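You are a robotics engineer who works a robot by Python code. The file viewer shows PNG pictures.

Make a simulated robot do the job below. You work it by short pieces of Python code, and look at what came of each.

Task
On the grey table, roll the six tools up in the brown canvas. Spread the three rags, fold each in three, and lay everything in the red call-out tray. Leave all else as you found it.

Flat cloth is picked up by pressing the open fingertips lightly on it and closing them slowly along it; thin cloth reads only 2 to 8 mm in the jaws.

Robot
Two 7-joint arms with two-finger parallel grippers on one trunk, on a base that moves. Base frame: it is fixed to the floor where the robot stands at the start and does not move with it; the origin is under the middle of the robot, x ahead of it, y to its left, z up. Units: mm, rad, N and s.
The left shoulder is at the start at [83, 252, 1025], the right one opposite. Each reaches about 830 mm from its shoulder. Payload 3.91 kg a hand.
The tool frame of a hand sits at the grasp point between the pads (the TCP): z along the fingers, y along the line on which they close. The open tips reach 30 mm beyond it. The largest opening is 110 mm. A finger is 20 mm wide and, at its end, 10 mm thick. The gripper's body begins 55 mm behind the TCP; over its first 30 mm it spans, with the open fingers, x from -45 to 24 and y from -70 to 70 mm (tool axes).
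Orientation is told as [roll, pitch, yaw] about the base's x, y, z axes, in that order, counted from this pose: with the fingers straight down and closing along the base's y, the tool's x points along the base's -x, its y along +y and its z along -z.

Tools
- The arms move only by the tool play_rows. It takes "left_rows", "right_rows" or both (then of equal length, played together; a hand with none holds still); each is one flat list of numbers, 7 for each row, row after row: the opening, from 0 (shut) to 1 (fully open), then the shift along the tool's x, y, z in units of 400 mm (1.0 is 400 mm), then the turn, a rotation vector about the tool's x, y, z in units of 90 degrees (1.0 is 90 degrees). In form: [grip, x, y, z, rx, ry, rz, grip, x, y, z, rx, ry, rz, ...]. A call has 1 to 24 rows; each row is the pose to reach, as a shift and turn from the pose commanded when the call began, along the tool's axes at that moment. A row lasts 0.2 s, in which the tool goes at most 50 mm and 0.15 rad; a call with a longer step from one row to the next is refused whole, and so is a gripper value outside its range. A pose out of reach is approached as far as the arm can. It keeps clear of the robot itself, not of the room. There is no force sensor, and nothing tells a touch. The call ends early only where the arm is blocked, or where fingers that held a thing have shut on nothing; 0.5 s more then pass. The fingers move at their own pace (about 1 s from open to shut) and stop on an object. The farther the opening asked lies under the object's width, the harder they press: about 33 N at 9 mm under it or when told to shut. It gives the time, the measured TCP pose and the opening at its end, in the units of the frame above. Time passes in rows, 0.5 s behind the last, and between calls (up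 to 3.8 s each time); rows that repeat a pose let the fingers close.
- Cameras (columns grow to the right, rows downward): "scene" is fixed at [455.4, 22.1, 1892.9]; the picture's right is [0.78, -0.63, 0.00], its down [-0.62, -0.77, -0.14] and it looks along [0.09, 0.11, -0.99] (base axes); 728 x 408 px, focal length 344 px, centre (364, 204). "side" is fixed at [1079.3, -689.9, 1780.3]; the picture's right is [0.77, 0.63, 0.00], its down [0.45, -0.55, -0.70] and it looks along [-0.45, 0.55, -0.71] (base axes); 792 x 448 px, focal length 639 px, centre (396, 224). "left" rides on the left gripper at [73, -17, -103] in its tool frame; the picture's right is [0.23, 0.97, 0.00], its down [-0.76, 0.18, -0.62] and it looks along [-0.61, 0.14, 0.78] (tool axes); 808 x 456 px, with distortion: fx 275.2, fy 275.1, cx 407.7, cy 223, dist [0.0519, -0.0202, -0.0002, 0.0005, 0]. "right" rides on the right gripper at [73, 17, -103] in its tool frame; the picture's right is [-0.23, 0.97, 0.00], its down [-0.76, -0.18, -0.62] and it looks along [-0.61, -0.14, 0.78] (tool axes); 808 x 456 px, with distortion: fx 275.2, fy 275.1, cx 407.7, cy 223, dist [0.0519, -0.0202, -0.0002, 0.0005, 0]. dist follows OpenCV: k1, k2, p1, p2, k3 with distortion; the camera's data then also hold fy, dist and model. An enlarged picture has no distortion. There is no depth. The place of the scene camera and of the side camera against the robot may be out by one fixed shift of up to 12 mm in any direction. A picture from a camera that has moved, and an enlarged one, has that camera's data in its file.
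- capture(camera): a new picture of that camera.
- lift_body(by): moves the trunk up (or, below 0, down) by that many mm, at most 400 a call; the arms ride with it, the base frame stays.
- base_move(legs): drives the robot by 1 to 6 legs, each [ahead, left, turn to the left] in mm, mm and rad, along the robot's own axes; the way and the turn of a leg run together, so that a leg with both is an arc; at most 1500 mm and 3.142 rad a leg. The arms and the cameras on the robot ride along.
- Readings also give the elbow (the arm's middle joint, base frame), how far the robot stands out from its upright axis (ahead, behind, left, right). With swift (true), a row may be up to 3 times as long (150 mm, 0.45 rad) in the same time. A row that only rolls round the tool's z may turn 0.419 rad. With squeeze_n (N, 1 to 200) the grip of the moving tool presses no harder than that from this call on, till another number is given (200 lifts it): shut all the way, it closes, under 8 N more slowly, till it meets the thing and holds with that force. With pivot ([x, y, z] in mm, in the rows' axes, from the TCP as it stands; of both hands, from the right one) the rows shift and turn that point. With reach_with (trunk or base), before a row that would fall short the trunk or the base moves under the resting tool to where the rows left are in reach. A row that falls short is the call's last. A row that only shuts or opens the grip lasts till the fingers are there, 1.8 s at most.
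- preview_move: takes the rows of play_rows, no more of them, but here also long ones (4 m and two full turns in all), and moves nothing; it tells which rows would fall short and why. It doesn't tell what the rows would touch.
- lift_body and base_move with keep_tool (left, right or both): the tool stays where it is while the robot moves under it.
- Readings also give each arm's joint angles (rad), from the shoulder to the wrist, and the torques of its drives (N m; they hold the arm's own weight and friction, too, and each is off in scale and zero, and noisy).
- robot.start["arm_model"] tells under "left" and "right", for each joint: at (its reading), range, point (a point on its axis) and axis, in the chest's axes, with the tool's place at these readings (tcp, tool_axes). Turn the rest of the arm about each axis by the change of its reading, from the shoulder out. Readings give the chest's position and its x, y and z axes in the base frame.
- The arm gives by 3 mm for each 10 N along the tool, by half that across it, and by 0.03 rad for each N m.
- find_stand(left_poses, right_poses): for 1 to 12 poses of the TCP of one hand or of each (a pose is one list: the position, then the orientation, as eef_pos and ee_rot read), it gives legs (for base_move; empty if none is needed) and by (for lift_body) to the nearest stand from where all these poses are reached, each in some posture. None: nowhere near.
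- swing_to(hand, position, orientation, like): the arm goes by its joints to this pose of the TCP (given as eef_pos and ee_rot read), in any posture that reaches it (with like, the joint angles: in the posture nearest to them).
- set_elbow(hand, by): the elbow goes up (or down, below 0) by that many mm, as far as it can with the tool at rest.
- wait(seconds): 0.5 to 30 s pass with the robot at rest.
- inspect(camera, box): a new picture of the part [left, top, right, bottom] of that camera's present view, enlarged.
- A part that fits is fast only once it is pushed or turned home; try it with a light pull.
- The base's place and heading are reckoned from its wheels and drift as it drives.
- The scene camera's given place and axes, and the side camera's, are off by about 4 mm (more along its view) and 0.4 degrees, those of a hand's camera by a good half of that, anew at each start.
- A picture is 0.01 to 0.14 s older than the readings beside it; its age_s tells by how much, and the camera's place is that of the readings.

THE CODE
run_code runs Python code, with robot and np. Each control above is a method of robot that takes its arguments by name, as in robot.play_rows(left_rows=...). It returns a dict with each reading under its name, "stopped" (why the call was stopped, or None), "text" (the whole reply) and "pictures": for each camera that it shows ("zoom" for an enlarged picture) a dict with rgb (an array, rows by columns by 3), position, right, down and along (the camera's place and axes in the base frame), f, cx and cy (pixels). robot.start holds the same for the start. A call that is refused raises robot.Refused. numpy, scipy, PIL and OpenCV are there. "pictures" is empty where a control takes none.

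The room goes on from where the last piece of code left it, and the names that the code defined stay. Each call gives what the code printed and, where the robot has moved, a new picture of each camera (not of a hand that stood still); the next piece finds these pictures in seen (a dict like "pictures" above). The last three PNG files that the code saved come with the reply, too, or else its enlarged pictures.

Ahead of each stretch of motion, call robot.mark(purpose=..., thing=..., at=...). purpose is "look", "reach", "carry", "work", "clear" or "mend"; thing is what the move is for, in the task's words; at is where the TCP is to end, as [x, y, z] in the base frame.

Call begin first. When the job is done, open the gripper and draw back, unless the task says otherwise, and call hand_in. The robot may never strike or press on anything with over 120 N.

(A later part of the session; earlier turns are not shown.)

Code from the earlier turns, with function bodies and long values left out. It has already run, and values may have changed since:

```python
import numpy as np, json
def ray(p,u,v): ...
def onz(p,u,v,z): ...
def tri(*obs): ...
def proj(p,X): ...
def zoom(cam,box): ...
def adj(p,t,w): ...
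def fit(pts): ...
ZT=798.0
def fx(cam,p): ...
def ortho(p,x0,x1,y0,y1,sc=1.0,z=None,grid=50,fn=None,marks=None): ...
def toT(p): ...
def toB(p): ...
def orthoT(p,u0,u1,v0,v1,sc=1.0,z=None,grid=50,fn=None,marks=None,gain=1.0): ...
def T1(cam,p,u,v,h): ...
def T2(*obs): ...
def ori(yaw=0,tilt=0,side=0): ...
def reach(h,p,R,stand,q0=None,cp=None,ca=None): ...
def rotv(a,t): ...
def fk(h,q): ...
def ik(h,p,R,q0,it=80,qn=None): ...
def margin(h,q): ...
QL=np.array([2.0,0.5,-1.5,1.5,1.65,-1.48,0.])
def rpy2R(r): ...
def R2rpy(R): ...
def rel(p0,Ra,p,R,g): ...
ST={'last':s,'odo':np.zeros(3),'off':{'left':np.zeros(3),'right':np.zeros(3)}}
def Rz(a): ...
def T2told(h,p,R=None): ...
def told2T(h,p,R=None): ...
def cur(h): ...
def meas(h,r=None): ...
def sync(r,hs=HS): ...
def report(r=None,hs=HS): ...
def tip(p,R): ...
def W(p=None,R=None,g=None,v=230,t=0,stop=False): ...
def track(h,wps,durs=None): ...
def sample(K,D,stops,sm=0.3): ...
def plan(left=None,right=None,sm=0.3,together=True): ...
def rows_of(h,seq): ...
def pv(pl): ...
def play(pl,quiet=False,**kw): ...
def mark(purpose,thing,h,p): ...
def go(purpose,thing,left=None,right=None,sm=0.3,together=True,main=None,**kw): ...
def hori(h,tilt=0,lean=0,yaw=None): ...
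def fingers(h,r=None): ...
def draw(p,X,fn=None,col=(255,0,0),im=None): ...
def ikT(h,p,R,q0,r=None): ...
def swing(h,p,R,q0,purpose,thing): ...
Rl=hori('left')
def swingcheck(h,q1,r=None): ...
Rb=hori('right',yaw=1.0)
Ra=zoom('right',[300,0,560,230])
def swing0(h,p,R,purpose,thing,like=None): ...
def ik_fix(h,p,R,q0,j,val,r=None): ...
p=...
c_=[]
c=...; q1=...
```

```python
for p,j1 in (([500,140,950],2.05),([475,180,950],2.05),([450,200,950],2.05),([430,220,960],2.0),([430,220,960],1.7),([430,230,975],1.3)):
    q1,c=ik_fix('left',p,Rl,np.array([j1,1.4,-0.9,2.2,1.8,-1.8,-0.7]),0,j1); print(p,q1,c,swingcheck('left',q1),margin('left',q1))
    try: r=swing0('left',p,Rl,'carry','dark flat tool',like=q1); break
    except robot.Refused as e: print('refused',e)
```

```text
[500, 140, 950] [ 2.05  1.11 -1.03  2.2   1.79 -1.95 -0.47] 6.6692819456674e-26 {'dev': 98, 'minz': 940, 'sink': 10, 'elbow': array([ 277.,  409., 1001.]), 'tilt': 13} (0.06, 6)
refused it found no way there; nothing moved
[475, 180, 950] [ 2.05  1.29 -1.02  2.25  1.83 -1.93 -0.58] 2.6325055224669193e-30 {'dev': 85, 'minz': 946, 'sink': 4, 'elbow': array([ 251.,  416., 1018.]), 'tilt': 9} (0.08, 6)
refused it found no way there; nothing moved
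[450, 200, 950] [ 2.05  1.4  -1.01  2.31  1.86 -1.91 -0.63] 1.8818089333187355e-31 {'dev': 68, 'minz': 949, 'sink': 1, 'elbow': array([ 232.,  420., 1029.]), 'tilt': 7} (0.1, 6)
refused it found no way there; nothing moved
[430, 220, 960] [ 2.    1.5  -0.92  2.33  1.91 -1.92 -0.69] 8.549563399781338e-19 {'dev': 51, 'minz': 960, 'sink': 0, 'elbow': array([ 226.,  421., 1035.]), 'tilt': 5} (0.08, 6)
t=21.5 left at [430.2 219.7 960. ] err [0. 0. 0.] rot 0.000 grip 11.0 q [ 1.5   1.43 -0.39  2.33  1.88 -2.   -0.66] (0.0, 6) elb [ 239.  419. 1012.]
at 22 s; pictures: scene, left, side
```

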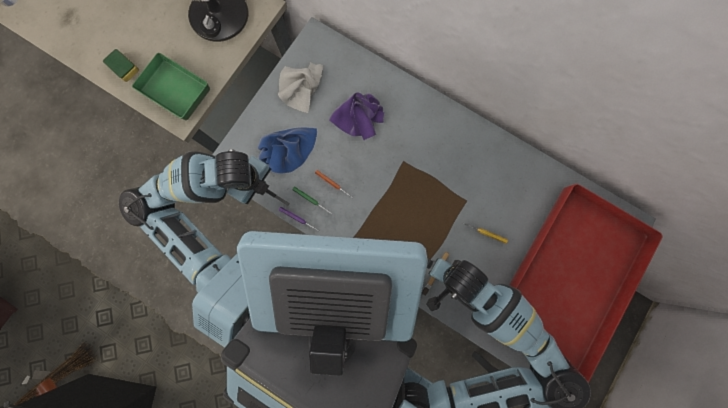

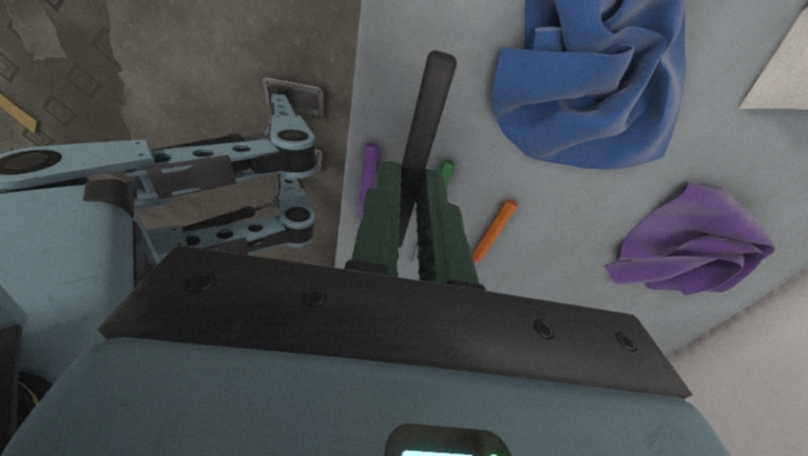

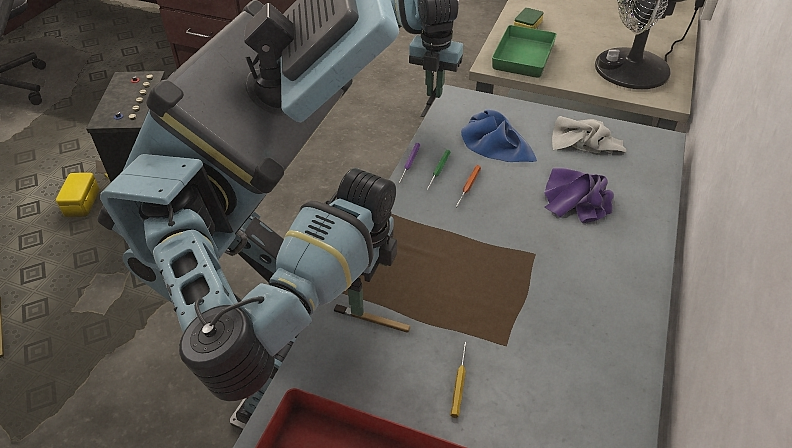

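```python
print(T1('right',Ra,403,383,6),T1('right',Ra,338,102,10),' expected (569.7,-338.8) (450.6,-341.1)')
r=go('carry','dark flat tool',left=[W([630,-130,925],Rl),W(tip([646,-165,ZT+50],Rl),v=150)],right=[W(tip([496,-340,ZT+70],Rb),Rb,40),W(tip([496,-340,ZT+35],Rb),Rb,32,v=150)])
```

```text
[ 572.57 -337.54  804.  ] [ 450.34 -340.06  808.  ]  expected (569.7,-338.8) (450.6,-341.1)
t=24.5 left at [ 646.3 -164.6  879.6] err [0.3 0.4 1.6] rot 0.007 grip 11.0 q [ 2.2   0.15 -1.48  1.37  1.58 -1.66 -0.35] (0.34, 6) elb [ 511.  112. 1038.]
t=24.5 right at [ 495.6 -340.9  862.5] err [-0.4 -0.9 -0.5] rot 0.006 grip 31.9 q [ 2.2   0.85 -1.51  2.29 -1.5   1.61 -1.71] (0.23, 4) elb [ 428. -643. 1036.]
at 25 s; pictures: scene, right, left, side
```

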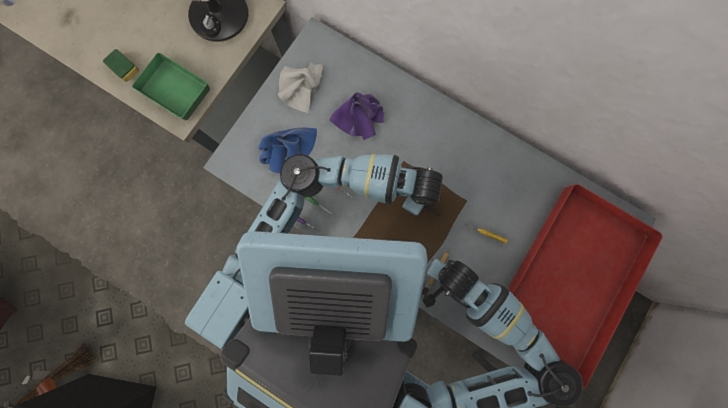

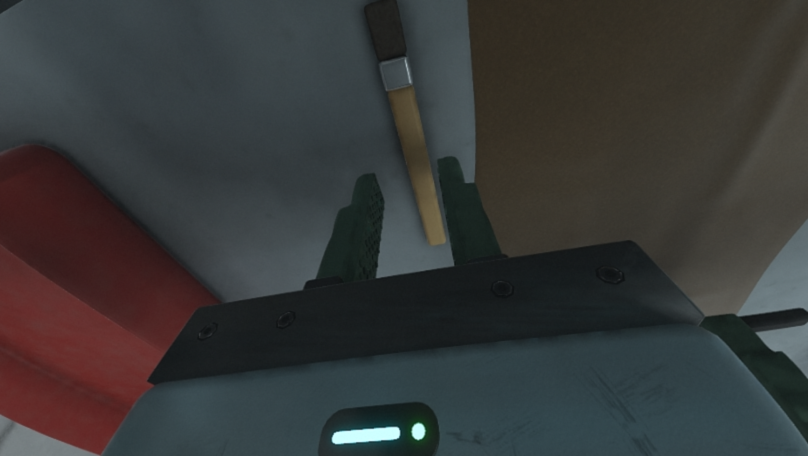

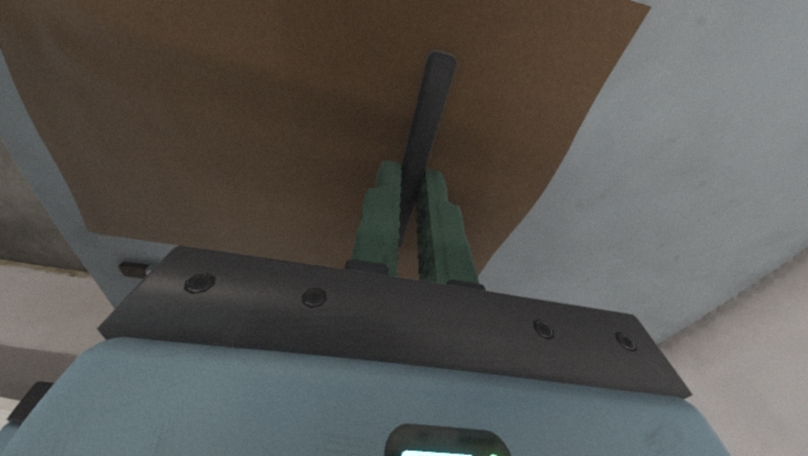

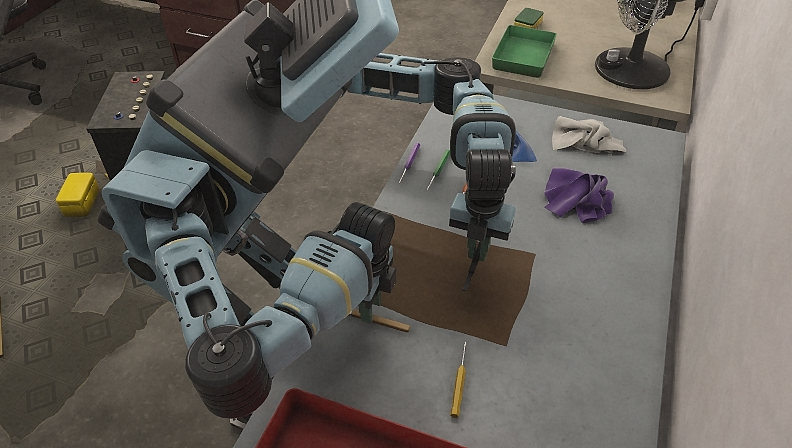

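```python
def told2W(X): 
    o=ST['odo']; return (np.array(X,float)-[o[0],o[1],0])@Rz(o[2])
Sa=zoom('side',[440,215,520,305]); Sb=zoom('side',[330,280,420,340]); Ra=zoom('right',[300,20,540,260])
draw(fx('side',Sa),fingers('left'),'a.png'); draw(fx('side',Sb),fingers('right'),'b.png')
draw(Ra,toB(np.array([[569.7,-338.8,804.2],[450.6,-341.1,807.9]])),'c.png',(0,255,255),draw(Ra,fingers('right')))
print(T1('left',seen['left'],650,8,1.5),T1('left',seen['left'],88,232,1.5),'expected (749.6,-68.4) (407.9,-302.2)')
```

```text
[752.63 -68.08 799.5 ] [ 402.42 -305.35  799.5 ] expected (749.6,-68.4) (407.9,-302.2)
at 25 s; pictures: a.png, b.png, c.png
```

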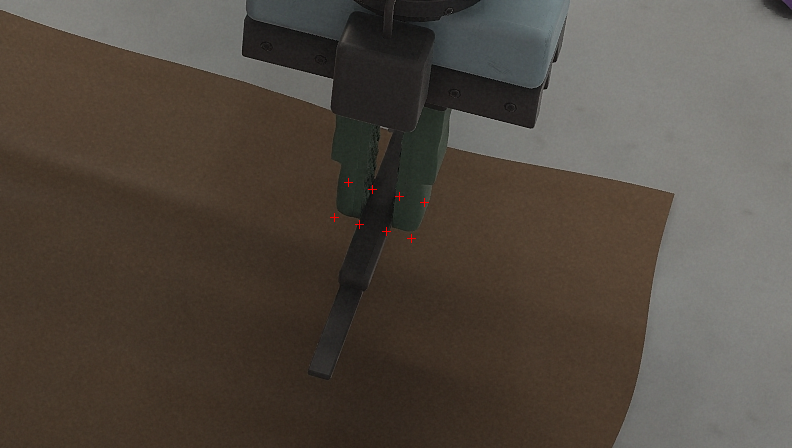

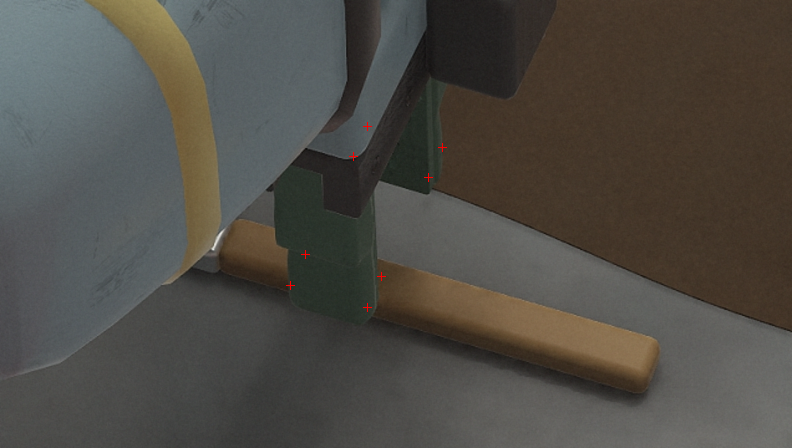

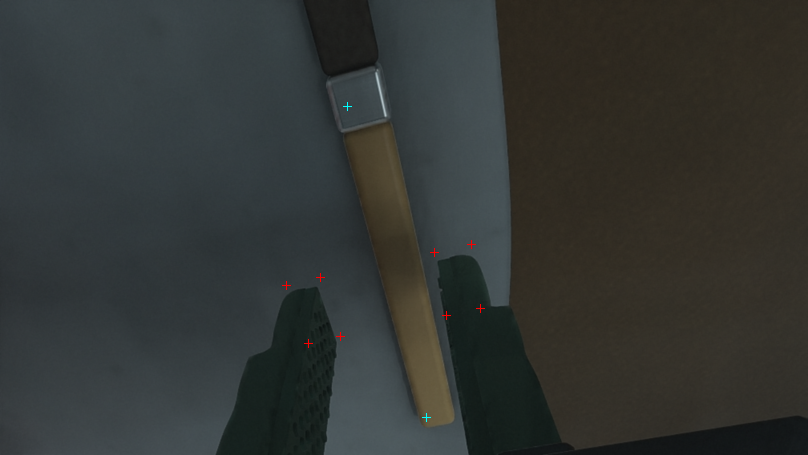

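```python
ST['off']['right']=np.array([0,3.,4.5]); ST['off']['left']=np.array([0,0,-1.])
pd=tip([646,-176,ZT+5],Rl); pb=tip([496,-340,ZT+3],Rb)
go('carry','dark flat tool',left=[W(pd,v=90,stop=True),W(g=22,t=0.3)],right=[W(pb,v=90,stop=True),W(g=0,t=0.3)],squeeze_n=20)
assert 8<ST['last']['right_gripper_width']<18
Ro=hori('left',yaw=-90-3.2); po=tip([564.0,102,ZT+3],Ro)
Rr=hori('right',yaw=-90)
go('reach','orange screwdriver',left=[W(pd+[0,5,60],v=200),W(po+[0,0,80],Ro,36),W(po+[0,0,30],v=150)],right=[W(pb+[0,0,60],v=200),W(tip([580,-215,ZT+70],Rr),Rr),W(tip([595,-190,ZT+35],Rr),v=150)])
```

```text
t=27.6 left at [ 646.3 -176.2  834.4] err [ 0.3 -0.2  1.4] rot 0.009 grip 22.0 q [ 2.14  0.12 -1.54  1.35  1.54 -1.59 -0.35] (0.42, 6) elb [ 512.  103. 1018.]
t=27.6 right at [ 496.1 -340.9  830.7] err [ 0.1 -0.9 -0.3] rot 0.008 grip 13.1 q [ 2.14  0.84 -1.54  2.29 -1.58  1.58 -1.71] (0.23, 4) elb [ 430. -643. 1016.]
t=31.3 left at [563.4 102.2 860.8] err [-0.6  0.2 -0.2] rot 0.010 grip 36.1 q [ 2.11  0.99 -1.44  2.04  1.59 -1.66 -0.58] (0.35, 6) elb [ 384.  353. 1021.]
t=31.3 right at [ 594.3 -190.6  863.1] err [-0.7 -0.6  0.1] rot 0.008 grip 13.1 q [ 2.27  0.31 -1.61  1.69 -1.47  1.55 -0.19] (0.46, 6) elb [ 509. -488. 1056.]
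at 31 s; pictures: scene, right, left, side
```

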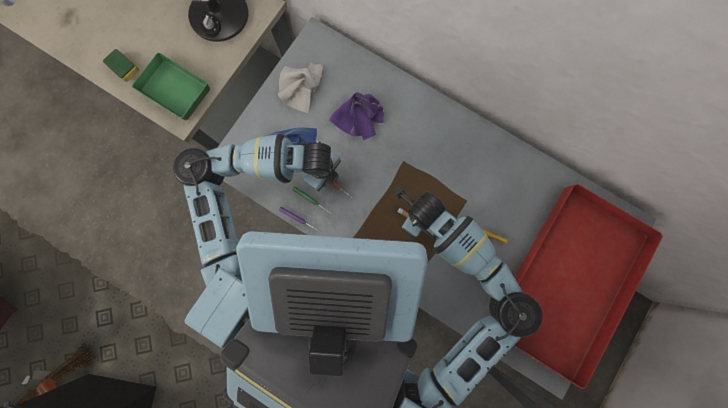

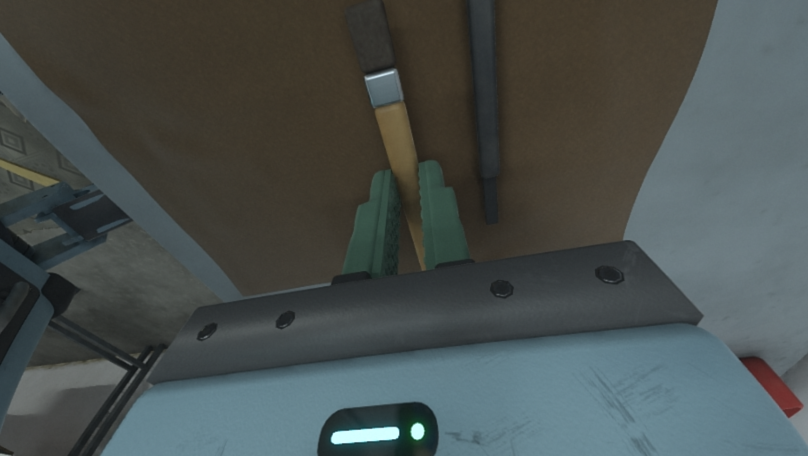

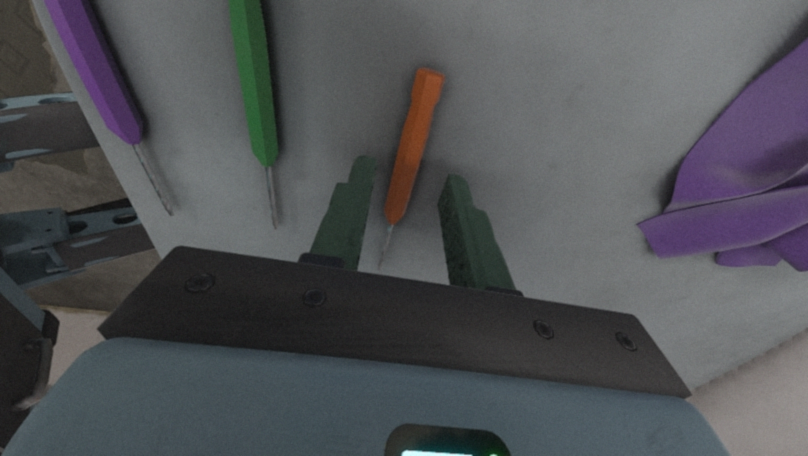

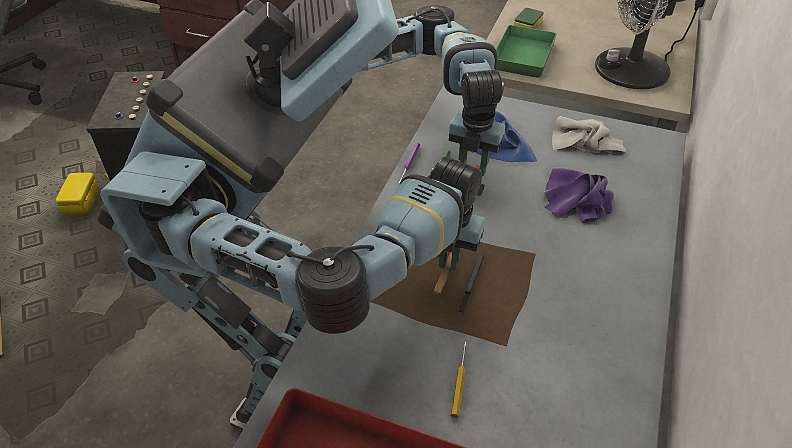

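```python
Sa=zoom('side',[420,245,500,320])
def HT(h,p,u,v,hh):   # point seen by a hand camera, in that hand's corrected table frame
    return told2T(h,onz(p,u,v,ZT+hh+ST['off'][h][2]))
print('dark by right cam',HT('right',seen['right'],482,2,11.5),HT('right',seen['right'],490,175,11.5),HT('right',seen['right'],491,222,4))
print('orange by left cam',HT('left',seen['left'],430,72,9),HT('left',seen['left'],393,224,8),HT('left',seen['left'],380,267,8))
draw(fx('side',Sa),np.vstack([fingers('right')-toB(ST['off']['right']),toB([[646,-117,ZT+11],[646,-220,ZT+11],[646,-265,ZT+4]])]),'a.png');
```

```text
dark by right cam [ 642.51 -126.75  809.5 ] [ 642.91 -213.57  809.5 ] [ 643.45 -258.75  802.  ]
orange by left cam [566.49 149.56 807.  ] [562.22  47.93 806.  ] [558.1   -0.54 806.  ]
at 31 s; pictures: a.png
```

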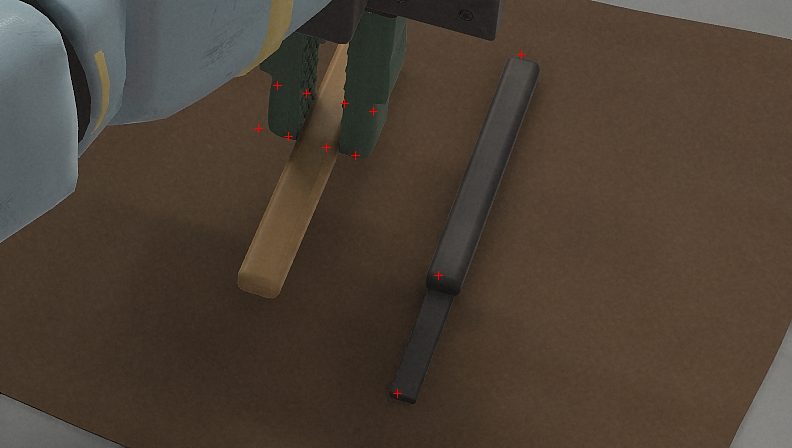

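```python
ST['off']['right']=np.array([-4.5,7.,3.])
pb=tip([595,-190,ZT+4.5],Rr)
go('carry','brush',right=[W(pb,v=90,stop=True),W(g=24,t=0.3)],left=[W(po,v=90,stop=True),W(g=0,t=0.3)],main='right',squeeze_n=20)
assert 10<ST['last']['left_gripper_width']<20
Ry=hori('right',yaw=-90+9.3); py=tip([692.3,-431,ZT+3],Ry)
go('carry','orange screwdriver',left=[W(po+[0,0,55],v=200),W(tip([618,-150,ZT+65],Rl),Rl),W(tip([621.5,-174,ZT+30],Rl),v=150)],right=[W(pb+[0,-5,55],v=200),W(py+[-8,10,65],Ry,36),W(py+[0,0,30],v=150)])
```

```text
t=34.2 left at [563.4 101.8 831.7] err [-0.6 -0.2  0.7] rot 0.006 grip 13.9 q [ 2.06  0.99 -1.46  2.05  1.53 -1.61 -0.58] (0.4, 6) elb [ 383.  353. 1009.]
t=34.2 right at [ 594.5 -190.5  832.4] err [-0.5 -0.5 -0.1] rot 0.006 grip 24.1 q [ 2.22  0.3  -1.64  1.7  -1.52  1.5  -0.17] (0.5, 6) elb [ 515. -489. 1040.]
t=36.8 left at [ 621.6 -173.7  859.4] err [0.1 0.3 1.4] rot 0.009 grip 13.9 q [ 2.16  0.16 -1.5   1.47  1.56 -1.64 -0.27] (0.37, 6) elb [ 512.  115. 1028.]
t=36.8 right at [ 691.8 -431.4  860.1] err [-0.5 -0.4 -0.9] rot 0.006 grip 36.1 q [ 2.24  0.76 -1.6   1.53 -1.52  1.59 -0.96] (0.42, 6) elb [ 452. -626. 1041.]
at 37 s; pictures: scene, right, left, side
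```

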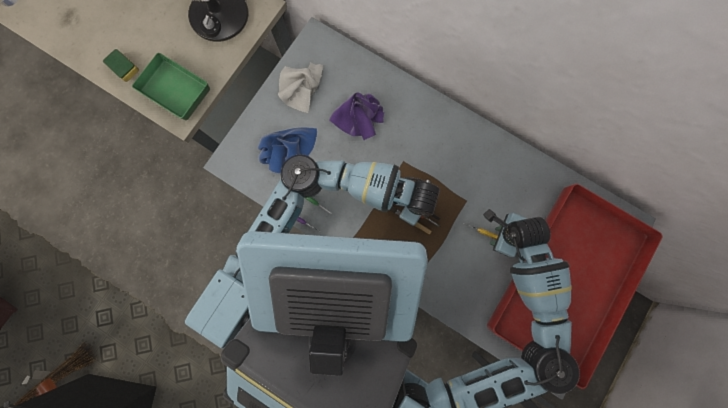

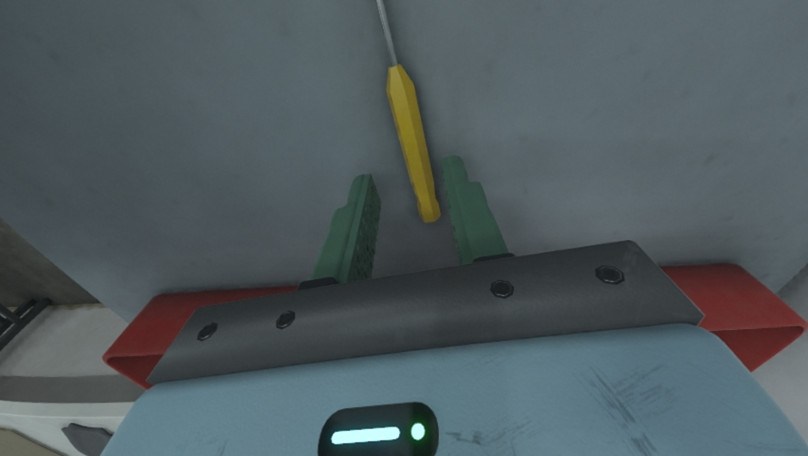

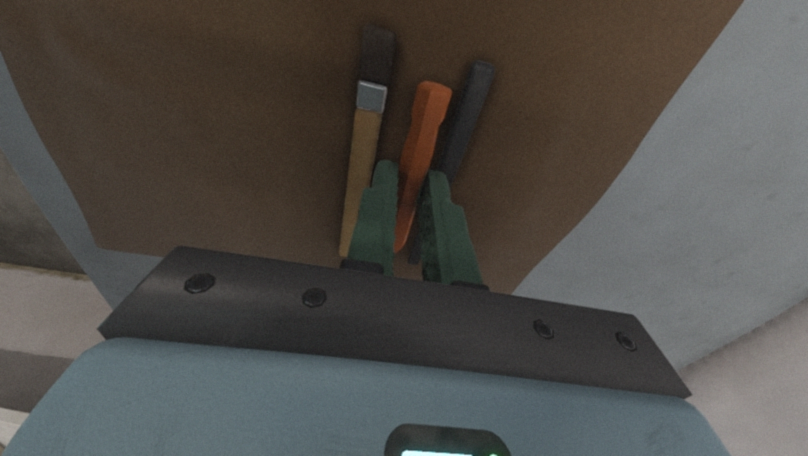

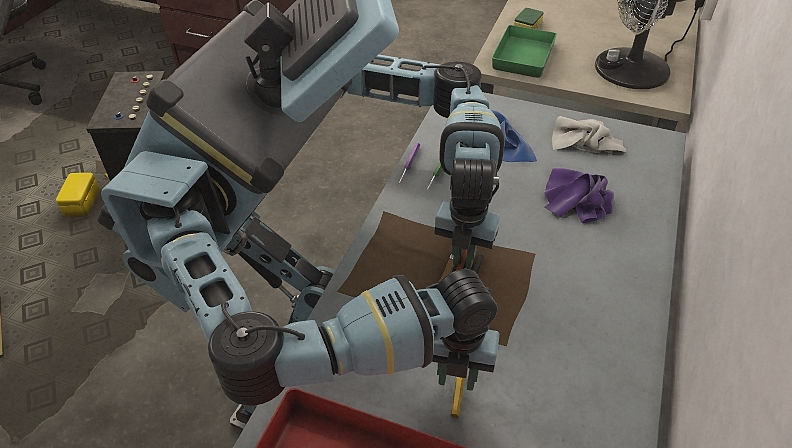

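```python
L=seen['left'];Rp=seen['right']
print('brush',HT('left',L,372,97,11),HT('left',L,366,125,10.5),HT('left',L,347,250,10.5))
print('dark',HT('left',L,483,64,11.5),HT('left',L,455,160,11.5))
print('yellow',HT('right',Rp,396,66,9),HT('right',Rp,431,219,9),'true (684.3,-382.1) (700.2,-479.7)')
La=zoom('left',[300,10,540,270])
```

```text
brush [ 595.87 -142.78  809.  ] [ 594.6  -157.93  808.5 ] [ 592.58 -257.59  808.5 ]
dark [ 645.76 -116.44  809.5 ] [ 649.17 -166.4   809.5 ]
yellow [ 690.04 -382.08  807.  ] [ 705.77 -478.99  807.  ] true (684.3,-382.1) (700.2,-479.7)
at 37 s; pictures: 100_zoom.png
```

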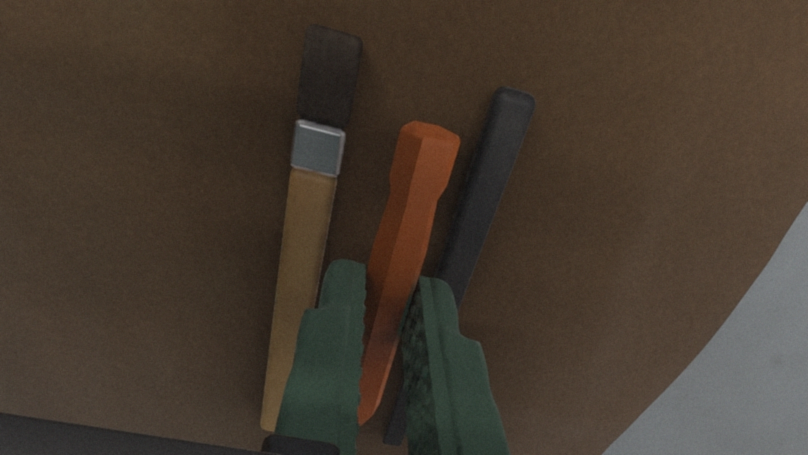

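```python
pp=tip([621.0,-174,ZT+5.5],Rl); py=py+[5.5,0,0]
go('carry','orange screwdriver',left=[W(pp,v=80,stop=True),W(g=20,t=0.3)],right=[W(py,v=90,stop=True),W(g=0,t=0.3)],squeeze_n=20)
assert 10<ST['last']['right_gripper_width']<20
Rgn=hori('left',yaw=-90-1.3); pgn=tip([482.3,133,ZT+3],Rgn)
go('carry','yellow screwdriver',left=[W(pp+[0,0,50],v=200),W(pgn+[10,-15,70],Rgn,36),W(pgn+[0,0,30],v=150)],right=[W(py+[0,0,50],v=200),W(tip([610,-220,ZT+75],Rr),Rr),W(tip([606,-197,ZT+40],Rr),v=150)],main='right')
Sa=zoom('side',[420,245,500,320])
```

```text
t=39.6 left at [ 621.2 -174.   835. ] err [ 0.2 -0.   1.5] rot 0.009 grip 20.3 q [ 2.12  0.16 -1.52  1.47  1.52 -1.61 -0.26] (0.4, 6) elb [ 512.  116. 1013.]
t=39.6 right at [ 697.9 -431.7  829.7] err [ 0.1 -0.7 -1.3] rot 0.008 grip 13.9 q [ 2.21  0.75 -1.64  1.5  -1.54  1.53 -0.98] (0.48, 6) elb [ 455. -623. 1031.]
t=42.5 left at [481.8 132.5 861.2] err [-0.5 -0.5  0.2] rot 0.007 grip 36.5 q [ 2.09  1.22 -1.4   2.33  1.63 -1.66 -0.49] (0.18, 4) elb [ 319.  393. 1022.]
t=42.5 right at [ 605.4 -197.8  867.9] err [-0.6 -0.8 -0.1] rot 0.006 grip 13.9 q [ 2.27  0.32 -1.6   1.67 -1.47  1.56 -0.21] (0.45, 6) elb [ 513. -493. 1057.]
at 42 s; pictures: scene, right, left, side, 105_zoom.png
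```

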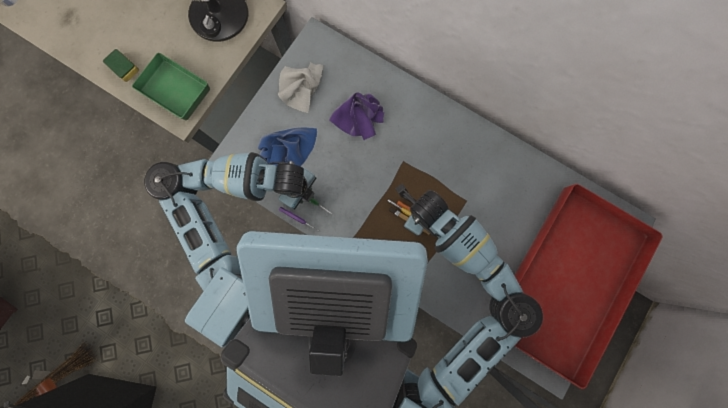

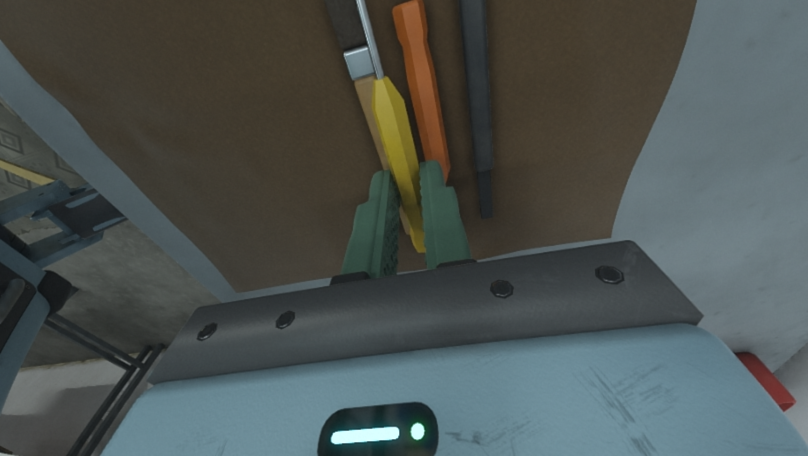

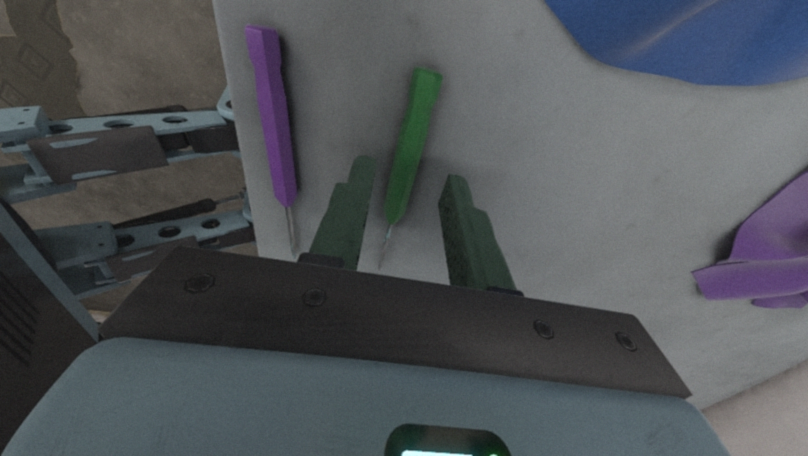

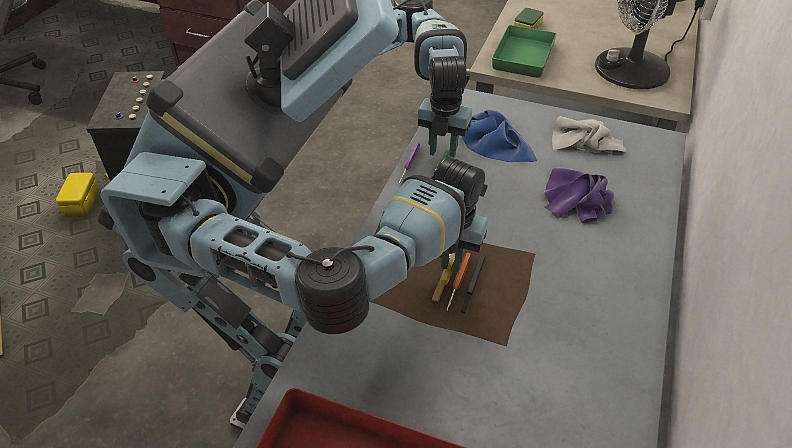

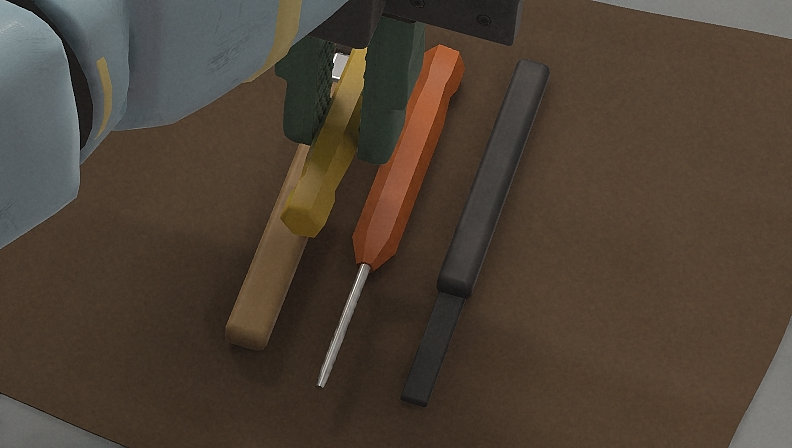

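```python
b=T1('side',Sa,246,333,10.5); o1=T1('side',Sa,364,266,8.7); o2=T1('side',Sa,445,52,12); d1=T1('side',Sa,453,283,11.5); print(b,o1,o2,d1, 'yellow held',T1('side',Sa,301,220,44))
Rp=seen['right']; print(HT('right',Rp,358,63,11),HT('right',Rp,422,90,12),HT('right',Rp,479,90,11.5))
```

```text
[ 595.09 -263.65  808.5 ] [ 622.16 -222.76  806.7 ] [ 621.52 -125.99  810.  ] [ 651.63 -221.73  809.5 ] yellow held [ 604.28 -240.04  842.  ]
[ 591.94 -144.09  809.  ] [ 621.38 -163.41  810.  ] [ 651.16 -170.59  809.5 ]
at 42 s; pictures: none, as the robot has not moved
```

```python
pyy=tip([607,-197,ZT+17.5],Rr)
go('carry','yellow screwdriver',right=[W(pyy,v=70,stop=True),W(g=26,t=0.3)],left=[W(pgn,v=90,stop=True),W(g=0,t=0.3)],main='right',squeeze_n=20)
assert 10<ST['last']['left_gripper_width']<20
go('carry','green screwdriver',left=[W(pgn+[0,0,60],v=200),W(tip([630,-140,ZT+75],Rl),Rl),W(tip([639,-174,ZT+40],Rl),v=150)],right=[W(pyy+[0,-5,55],v=200),W([660,-400,930],g=38),W([670,-410,930])])
Sa=zoom('side',[420,245,500,320])
```

```text
t=45.4 left at [481.9 132.6 830.9] err [-0.4 -0.4 -0.1] rot 0.006 grip 13.9 q [ 2.02  1.22 -1.43  2.34  1.54 -1.6  -0.49] (0.18, 4) elb [ 317.  394. 1011.]
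t=45.4 right at [ 606.4 -198.   845.6] err [-0.6 -1.   0.1] rot 0.006 grip 25.8 q [ 2.24  0.32 -1.62  1.67 -1.51  1.53 -0.21] (0.48, 6) elb [ 514. -493. 1045.]
t=48.2 left at [ 638.8 -174.6  869. ] err [-0.2 -0.6  1. ] rot 0.008 grip 13.9 q [ 2.18  0.13 -1.49  1.38  1.57 -1.65 -0.33] (0.36, 6) elb [ 513.  107. 1033.]
t=48.2 right at [ 670.4 -410.5  929.3] err [ 0.4 -0.5 -0.7] rot 0.006 grip 37.8 q [ 2.35  0.74 -1.54  1.59 -1.43  1.72 -0.71] (0.29, 6) elb [ 451. -622. 1071.]
at 48 s; pictures: scene, right, left, side, 111_zoom.png
```

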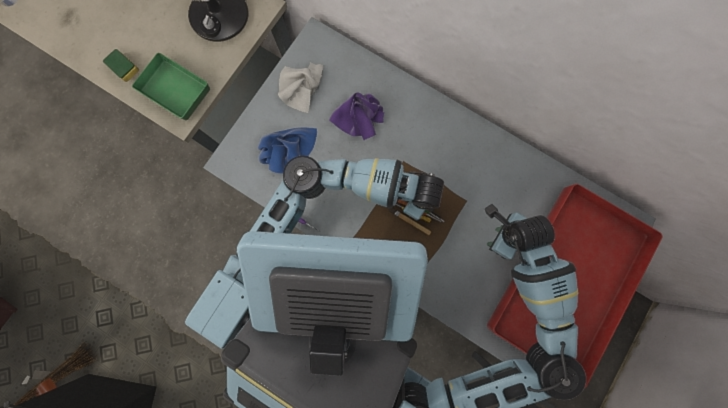

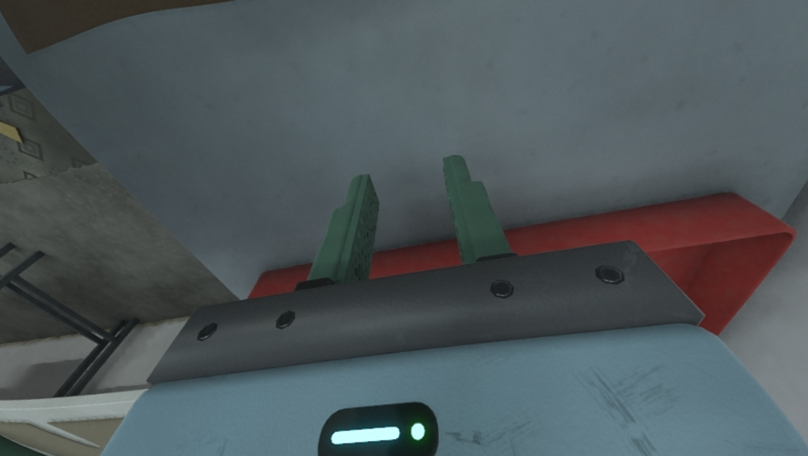

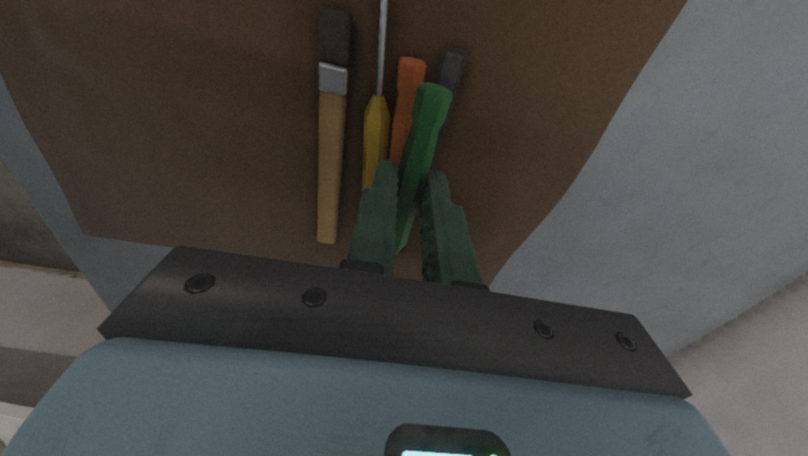

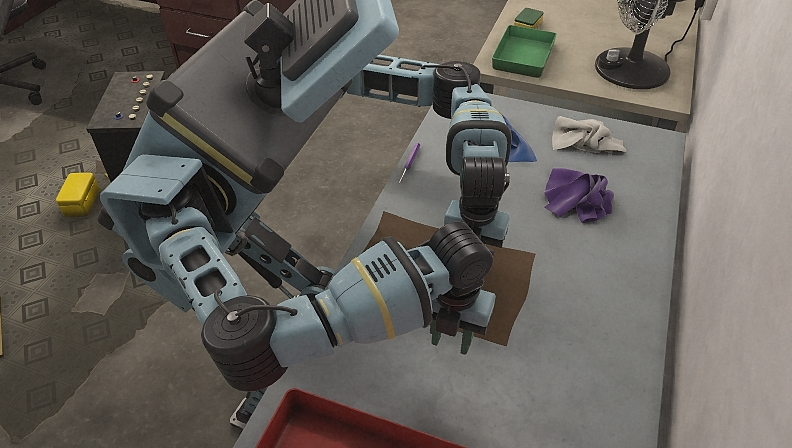

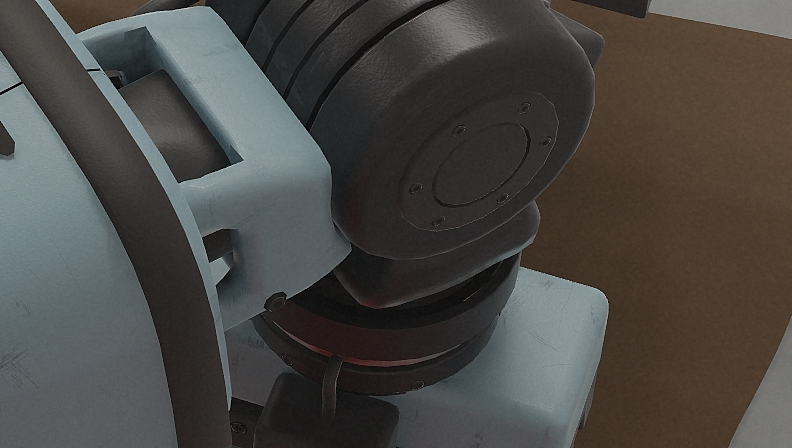

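```python
La=zoom('left',[280,0,520,260]); L=seen['left']
print('brush',HT('left',L,333,78,11),HT('left',L,327,238,10.5))
print('yellow',HT('left',L,377,97,9),HT('left',L,383,5,9),HT('left',L,373,160,9))
print('orange',HT('left',L,412,61,9),HT('left',L,404,120,9))
print('dark',HT('left',L,455,53,10))
```

```text
brush [ 591.4  -142.15  809.  ] [ 592.69 -258.84  808.5 ]
yellow [ 615.27 -146.57  807.  ] [ 612.07 -107.06  807.  ] [ 618.47 -184.64  807.  ]
orange [ 630.27 -125.54  807.  ] [ 632.6  -155.39  807.  ]
dark [ 650.54 -117.31  808.  ]
at 48 s; pictures: 113_zoom.png
```

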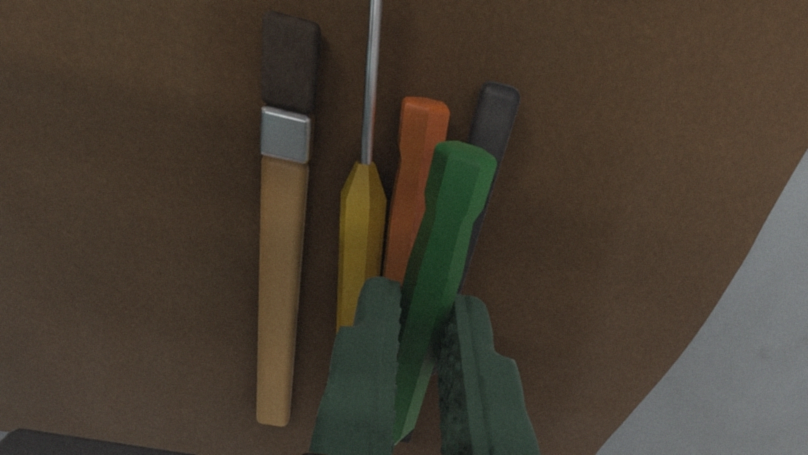

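```python
Rp2=hori('left',yaw=-88)
pp=tip([642,-174,ZT+16],Rp2)
go('carry','green screwdriver',left=[W(pp,Rp2,v=60,stop=True),W(g=26,t=0.4)])
Rpu=hori('left',yaw=-90+2.9); ppu=tip([408.3,133,ZT+3],Rpu)
go('reach','purple screwdriver',left=[W(pp+[0,0,50],v=200),W(ppu+[20,-10,70],Rpu,32),W(ppu+[0,0,30],v=150)])
Sa=zoom('scene',[385,175,455,245])
```

```text
t=50.1 left at [ 641.8 -174.2  845.6] err [-0.2 -0.2  1.6] rot 0.008 grip 26.2 q [ 2.14  0.13 -1.51  1.38  1.54 -1.62 -0.3 ] (0.39, 6) elb [ 513.  107. 1020.]
NOT PLAYED: left hand would fall short: row 12, 13 (row 12: joint 4 at its end (1 is at the shoulder); short by 26.0 mm and 0.0 rad; the last pose is in reach with the trunk moved by 100.0 mm; with reach_with the robot looks for a place from which the rows are in reach)
Traceback (most recent call last):
  File "code41", line 6, in <module>
    go('reach','purple screwdriver',left=[W(pp+[0,0,50],v=200),W(ppu+[20,-10,70],Rpu,32),W(ppu+[0,0,30],v=150)])
    ~~^^^^^^^^^^^^^^^^^^^^^^^^^^^^^^^^^^^^^^^^^^^^^^^^^^^^^^^^^^^^^^^^^^^^^^^^^^^^^^^^^^^^^^^^^^^^^^^^^^^^^^^^^^
  File "code15", line 92, in go
    if 'short' in t: print('NOT PLAYED:',t); raise RuntimeError('preview')
                                             ^^^^^^^^^^^^^^^^^^^^^^^^^^^^^
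RuntimeError: preview
at 50 s; pictures: scene, left, side
```

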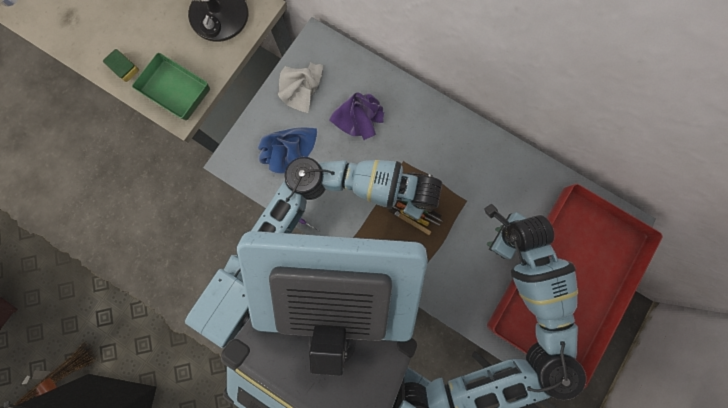

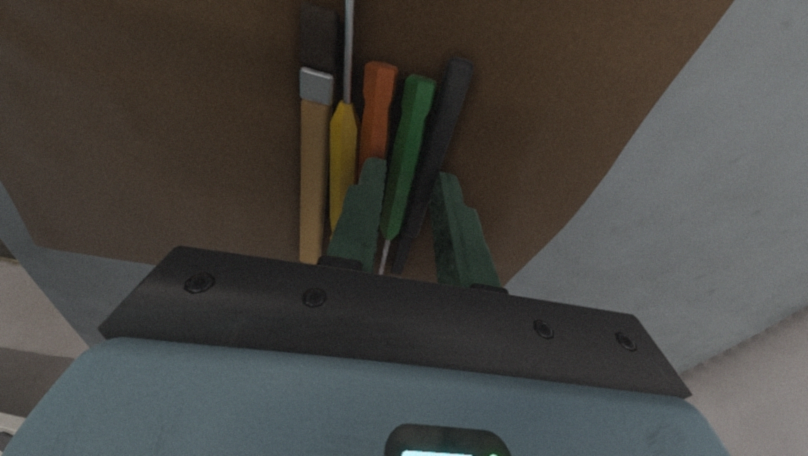

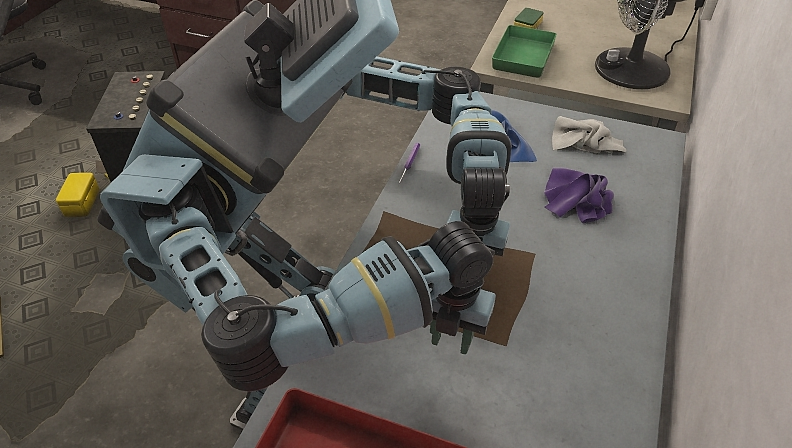

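```python
for lean,tl in ((15,4),(20,4),(22,6),(25,6)):
    Rpu=Rz(np.radians(2.9))@hori('left',tilt=tl,lean=lean); ppu=tip([408.3,135,ZT+5],Rpu)
    pl=plan(left=[W(pp+[0,0,50],v=200),W(ppu+[20,-5,70],Rpu,32),W(ppu+[0,0,30],v=150),W(ppu)]); t=pv(pl); print(lean,tl,t[:160],ikT('left',ppu,Rpu,np.array([2.0,1.3,-1.4,2.3,1.5,-1.6,-0.5])))
    if 'short' not in t: break
go('reach','purple screwdriver',left=[W(pp+[0,0,50],v=200),W(ppu+[20,-5,70],Rpu,32),W(ppu+[0,0,30],v=150)])
Sa=zoom('scene',[385,175,455,245]); L=seen['left']
```

```text
15 4 every row is in reach [ 1.91  1.54 -1.36  2.49  1.73 -1.37 -0.6 ]
t=53.1 left at [409.6 142.3 862.3] err [-0.3 -0.6  0.4] rot 0.010 grip 32.3 q [ 1.92  1.55 -1.25  2.49  1.83 -1.43 -0.59] (0.02, 4) elb [ 213.  422. 1029.]
at 53 s; pictures: scene, left, side, 121_zoom.png
```

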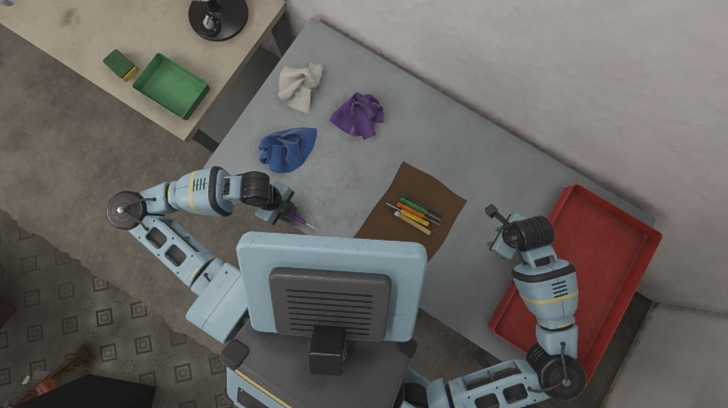

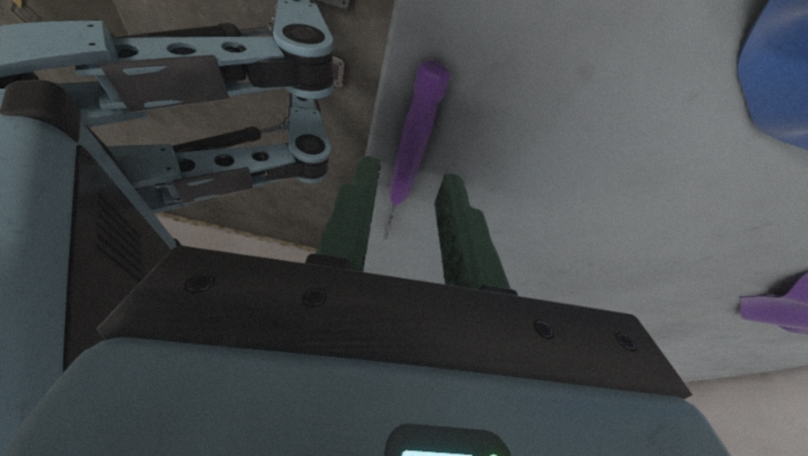

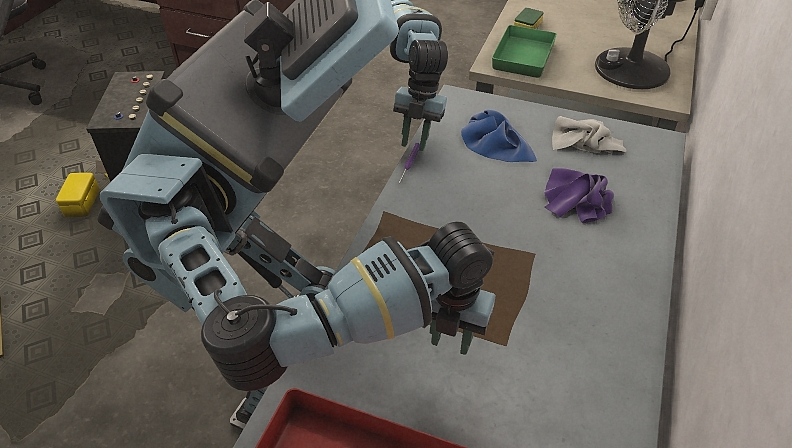

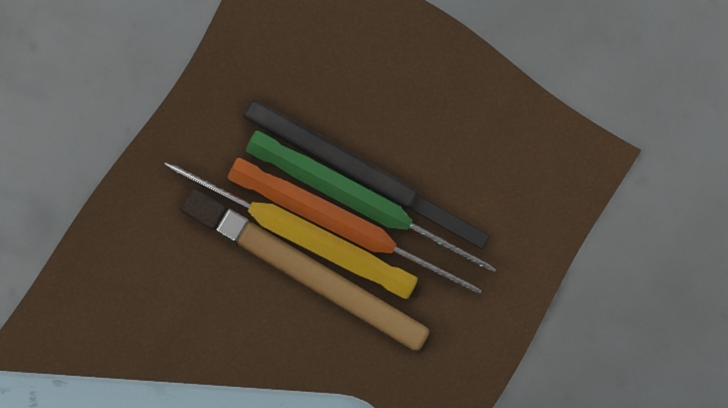

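```python
orthoT(fx('scene',Sa),540,770,-330,-50,3,z=ZT+9,grid=20,fn='a.png',gain=1.4)
print(HT('left',L,434,66,9),HT('left',L,394,205,9),'true (405.6,181.2) (410.9,84.4)')
```

```text
[ 640.35 -121.21  807.  ] [ 640.4  -199.46  807.  ] true (405.6,181.2) (410.9,84.4)
at 53 s; pictures: a.png
```

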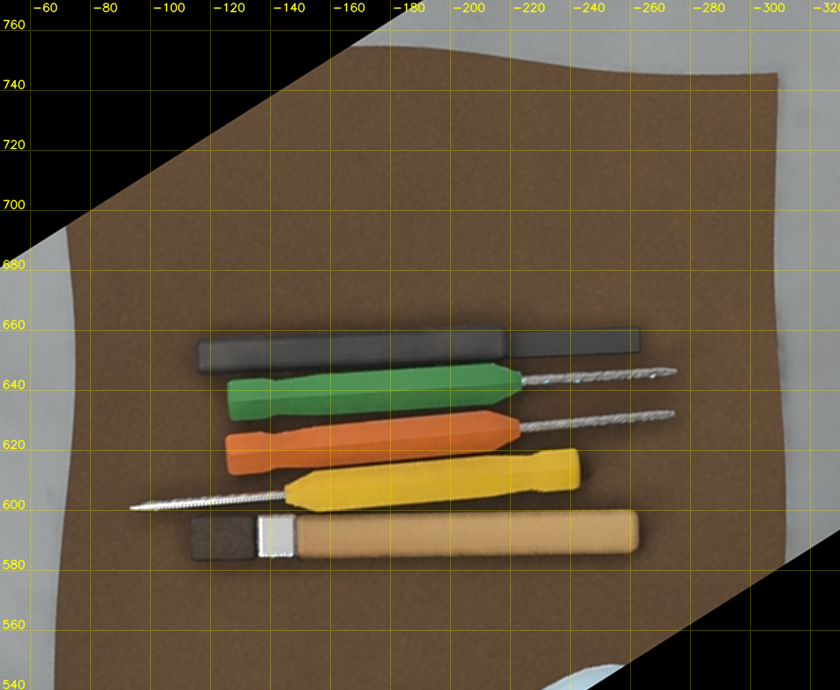

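```python
L=seen['left']; a=HT('left',L,434,66,9); b=HT('left',L,394,205,9); print(a,b)
ppu=tip([(a[0]+b[0])/2,135,ZT+5],Rpu)
go('reach','purple screwdriver',left=[W(ppu,v=90,stop=True),W(g=0,t=0.3)],squeeze_n=20)
assert 10<ST['last']['left_gripper_width']<20
Rq=Rz(np.radians(2.8))@hori('left',tilt=0,lean=15); pq=tip([631.5,-170,ZT+18.5],Rq)
go('carry','purple screwdriver',left=[W(ppu+[10,0,60],v=200),W(pq+[-10,20,55],Rq),W(pq+[0,0,15],v=150),W(pq,v=40,stop=True),W(g=26,t=0.4)])
La=zoom('left',[280,0,520,260])
```

```text
[404.2  181.12 807.  ] [409.21  77.65 807.  ]
t=55.7 left at [408.2 142.6 832.3] err [-0.1 -0.2  0.4] rot 0.010 grip 13.7 q [ 1.84  1.55 -1.3   2.49  1.74 -1.36 -0.61] (0.02, 4) elb [ 211.  422. 1025.]
t=59.8 left at [ 631.2 -162.7  846.5] err [ 0.1 -0.4  1. ] rot 0.007 grip 26.0 q [ 2.07  0.31 -1.43  1.57  1.56 -1.42 -0.28] (0.58, 6) elb [503. 167. 999.]
at 60 s; pictures: scene, left, side, 127_zoom.png
```

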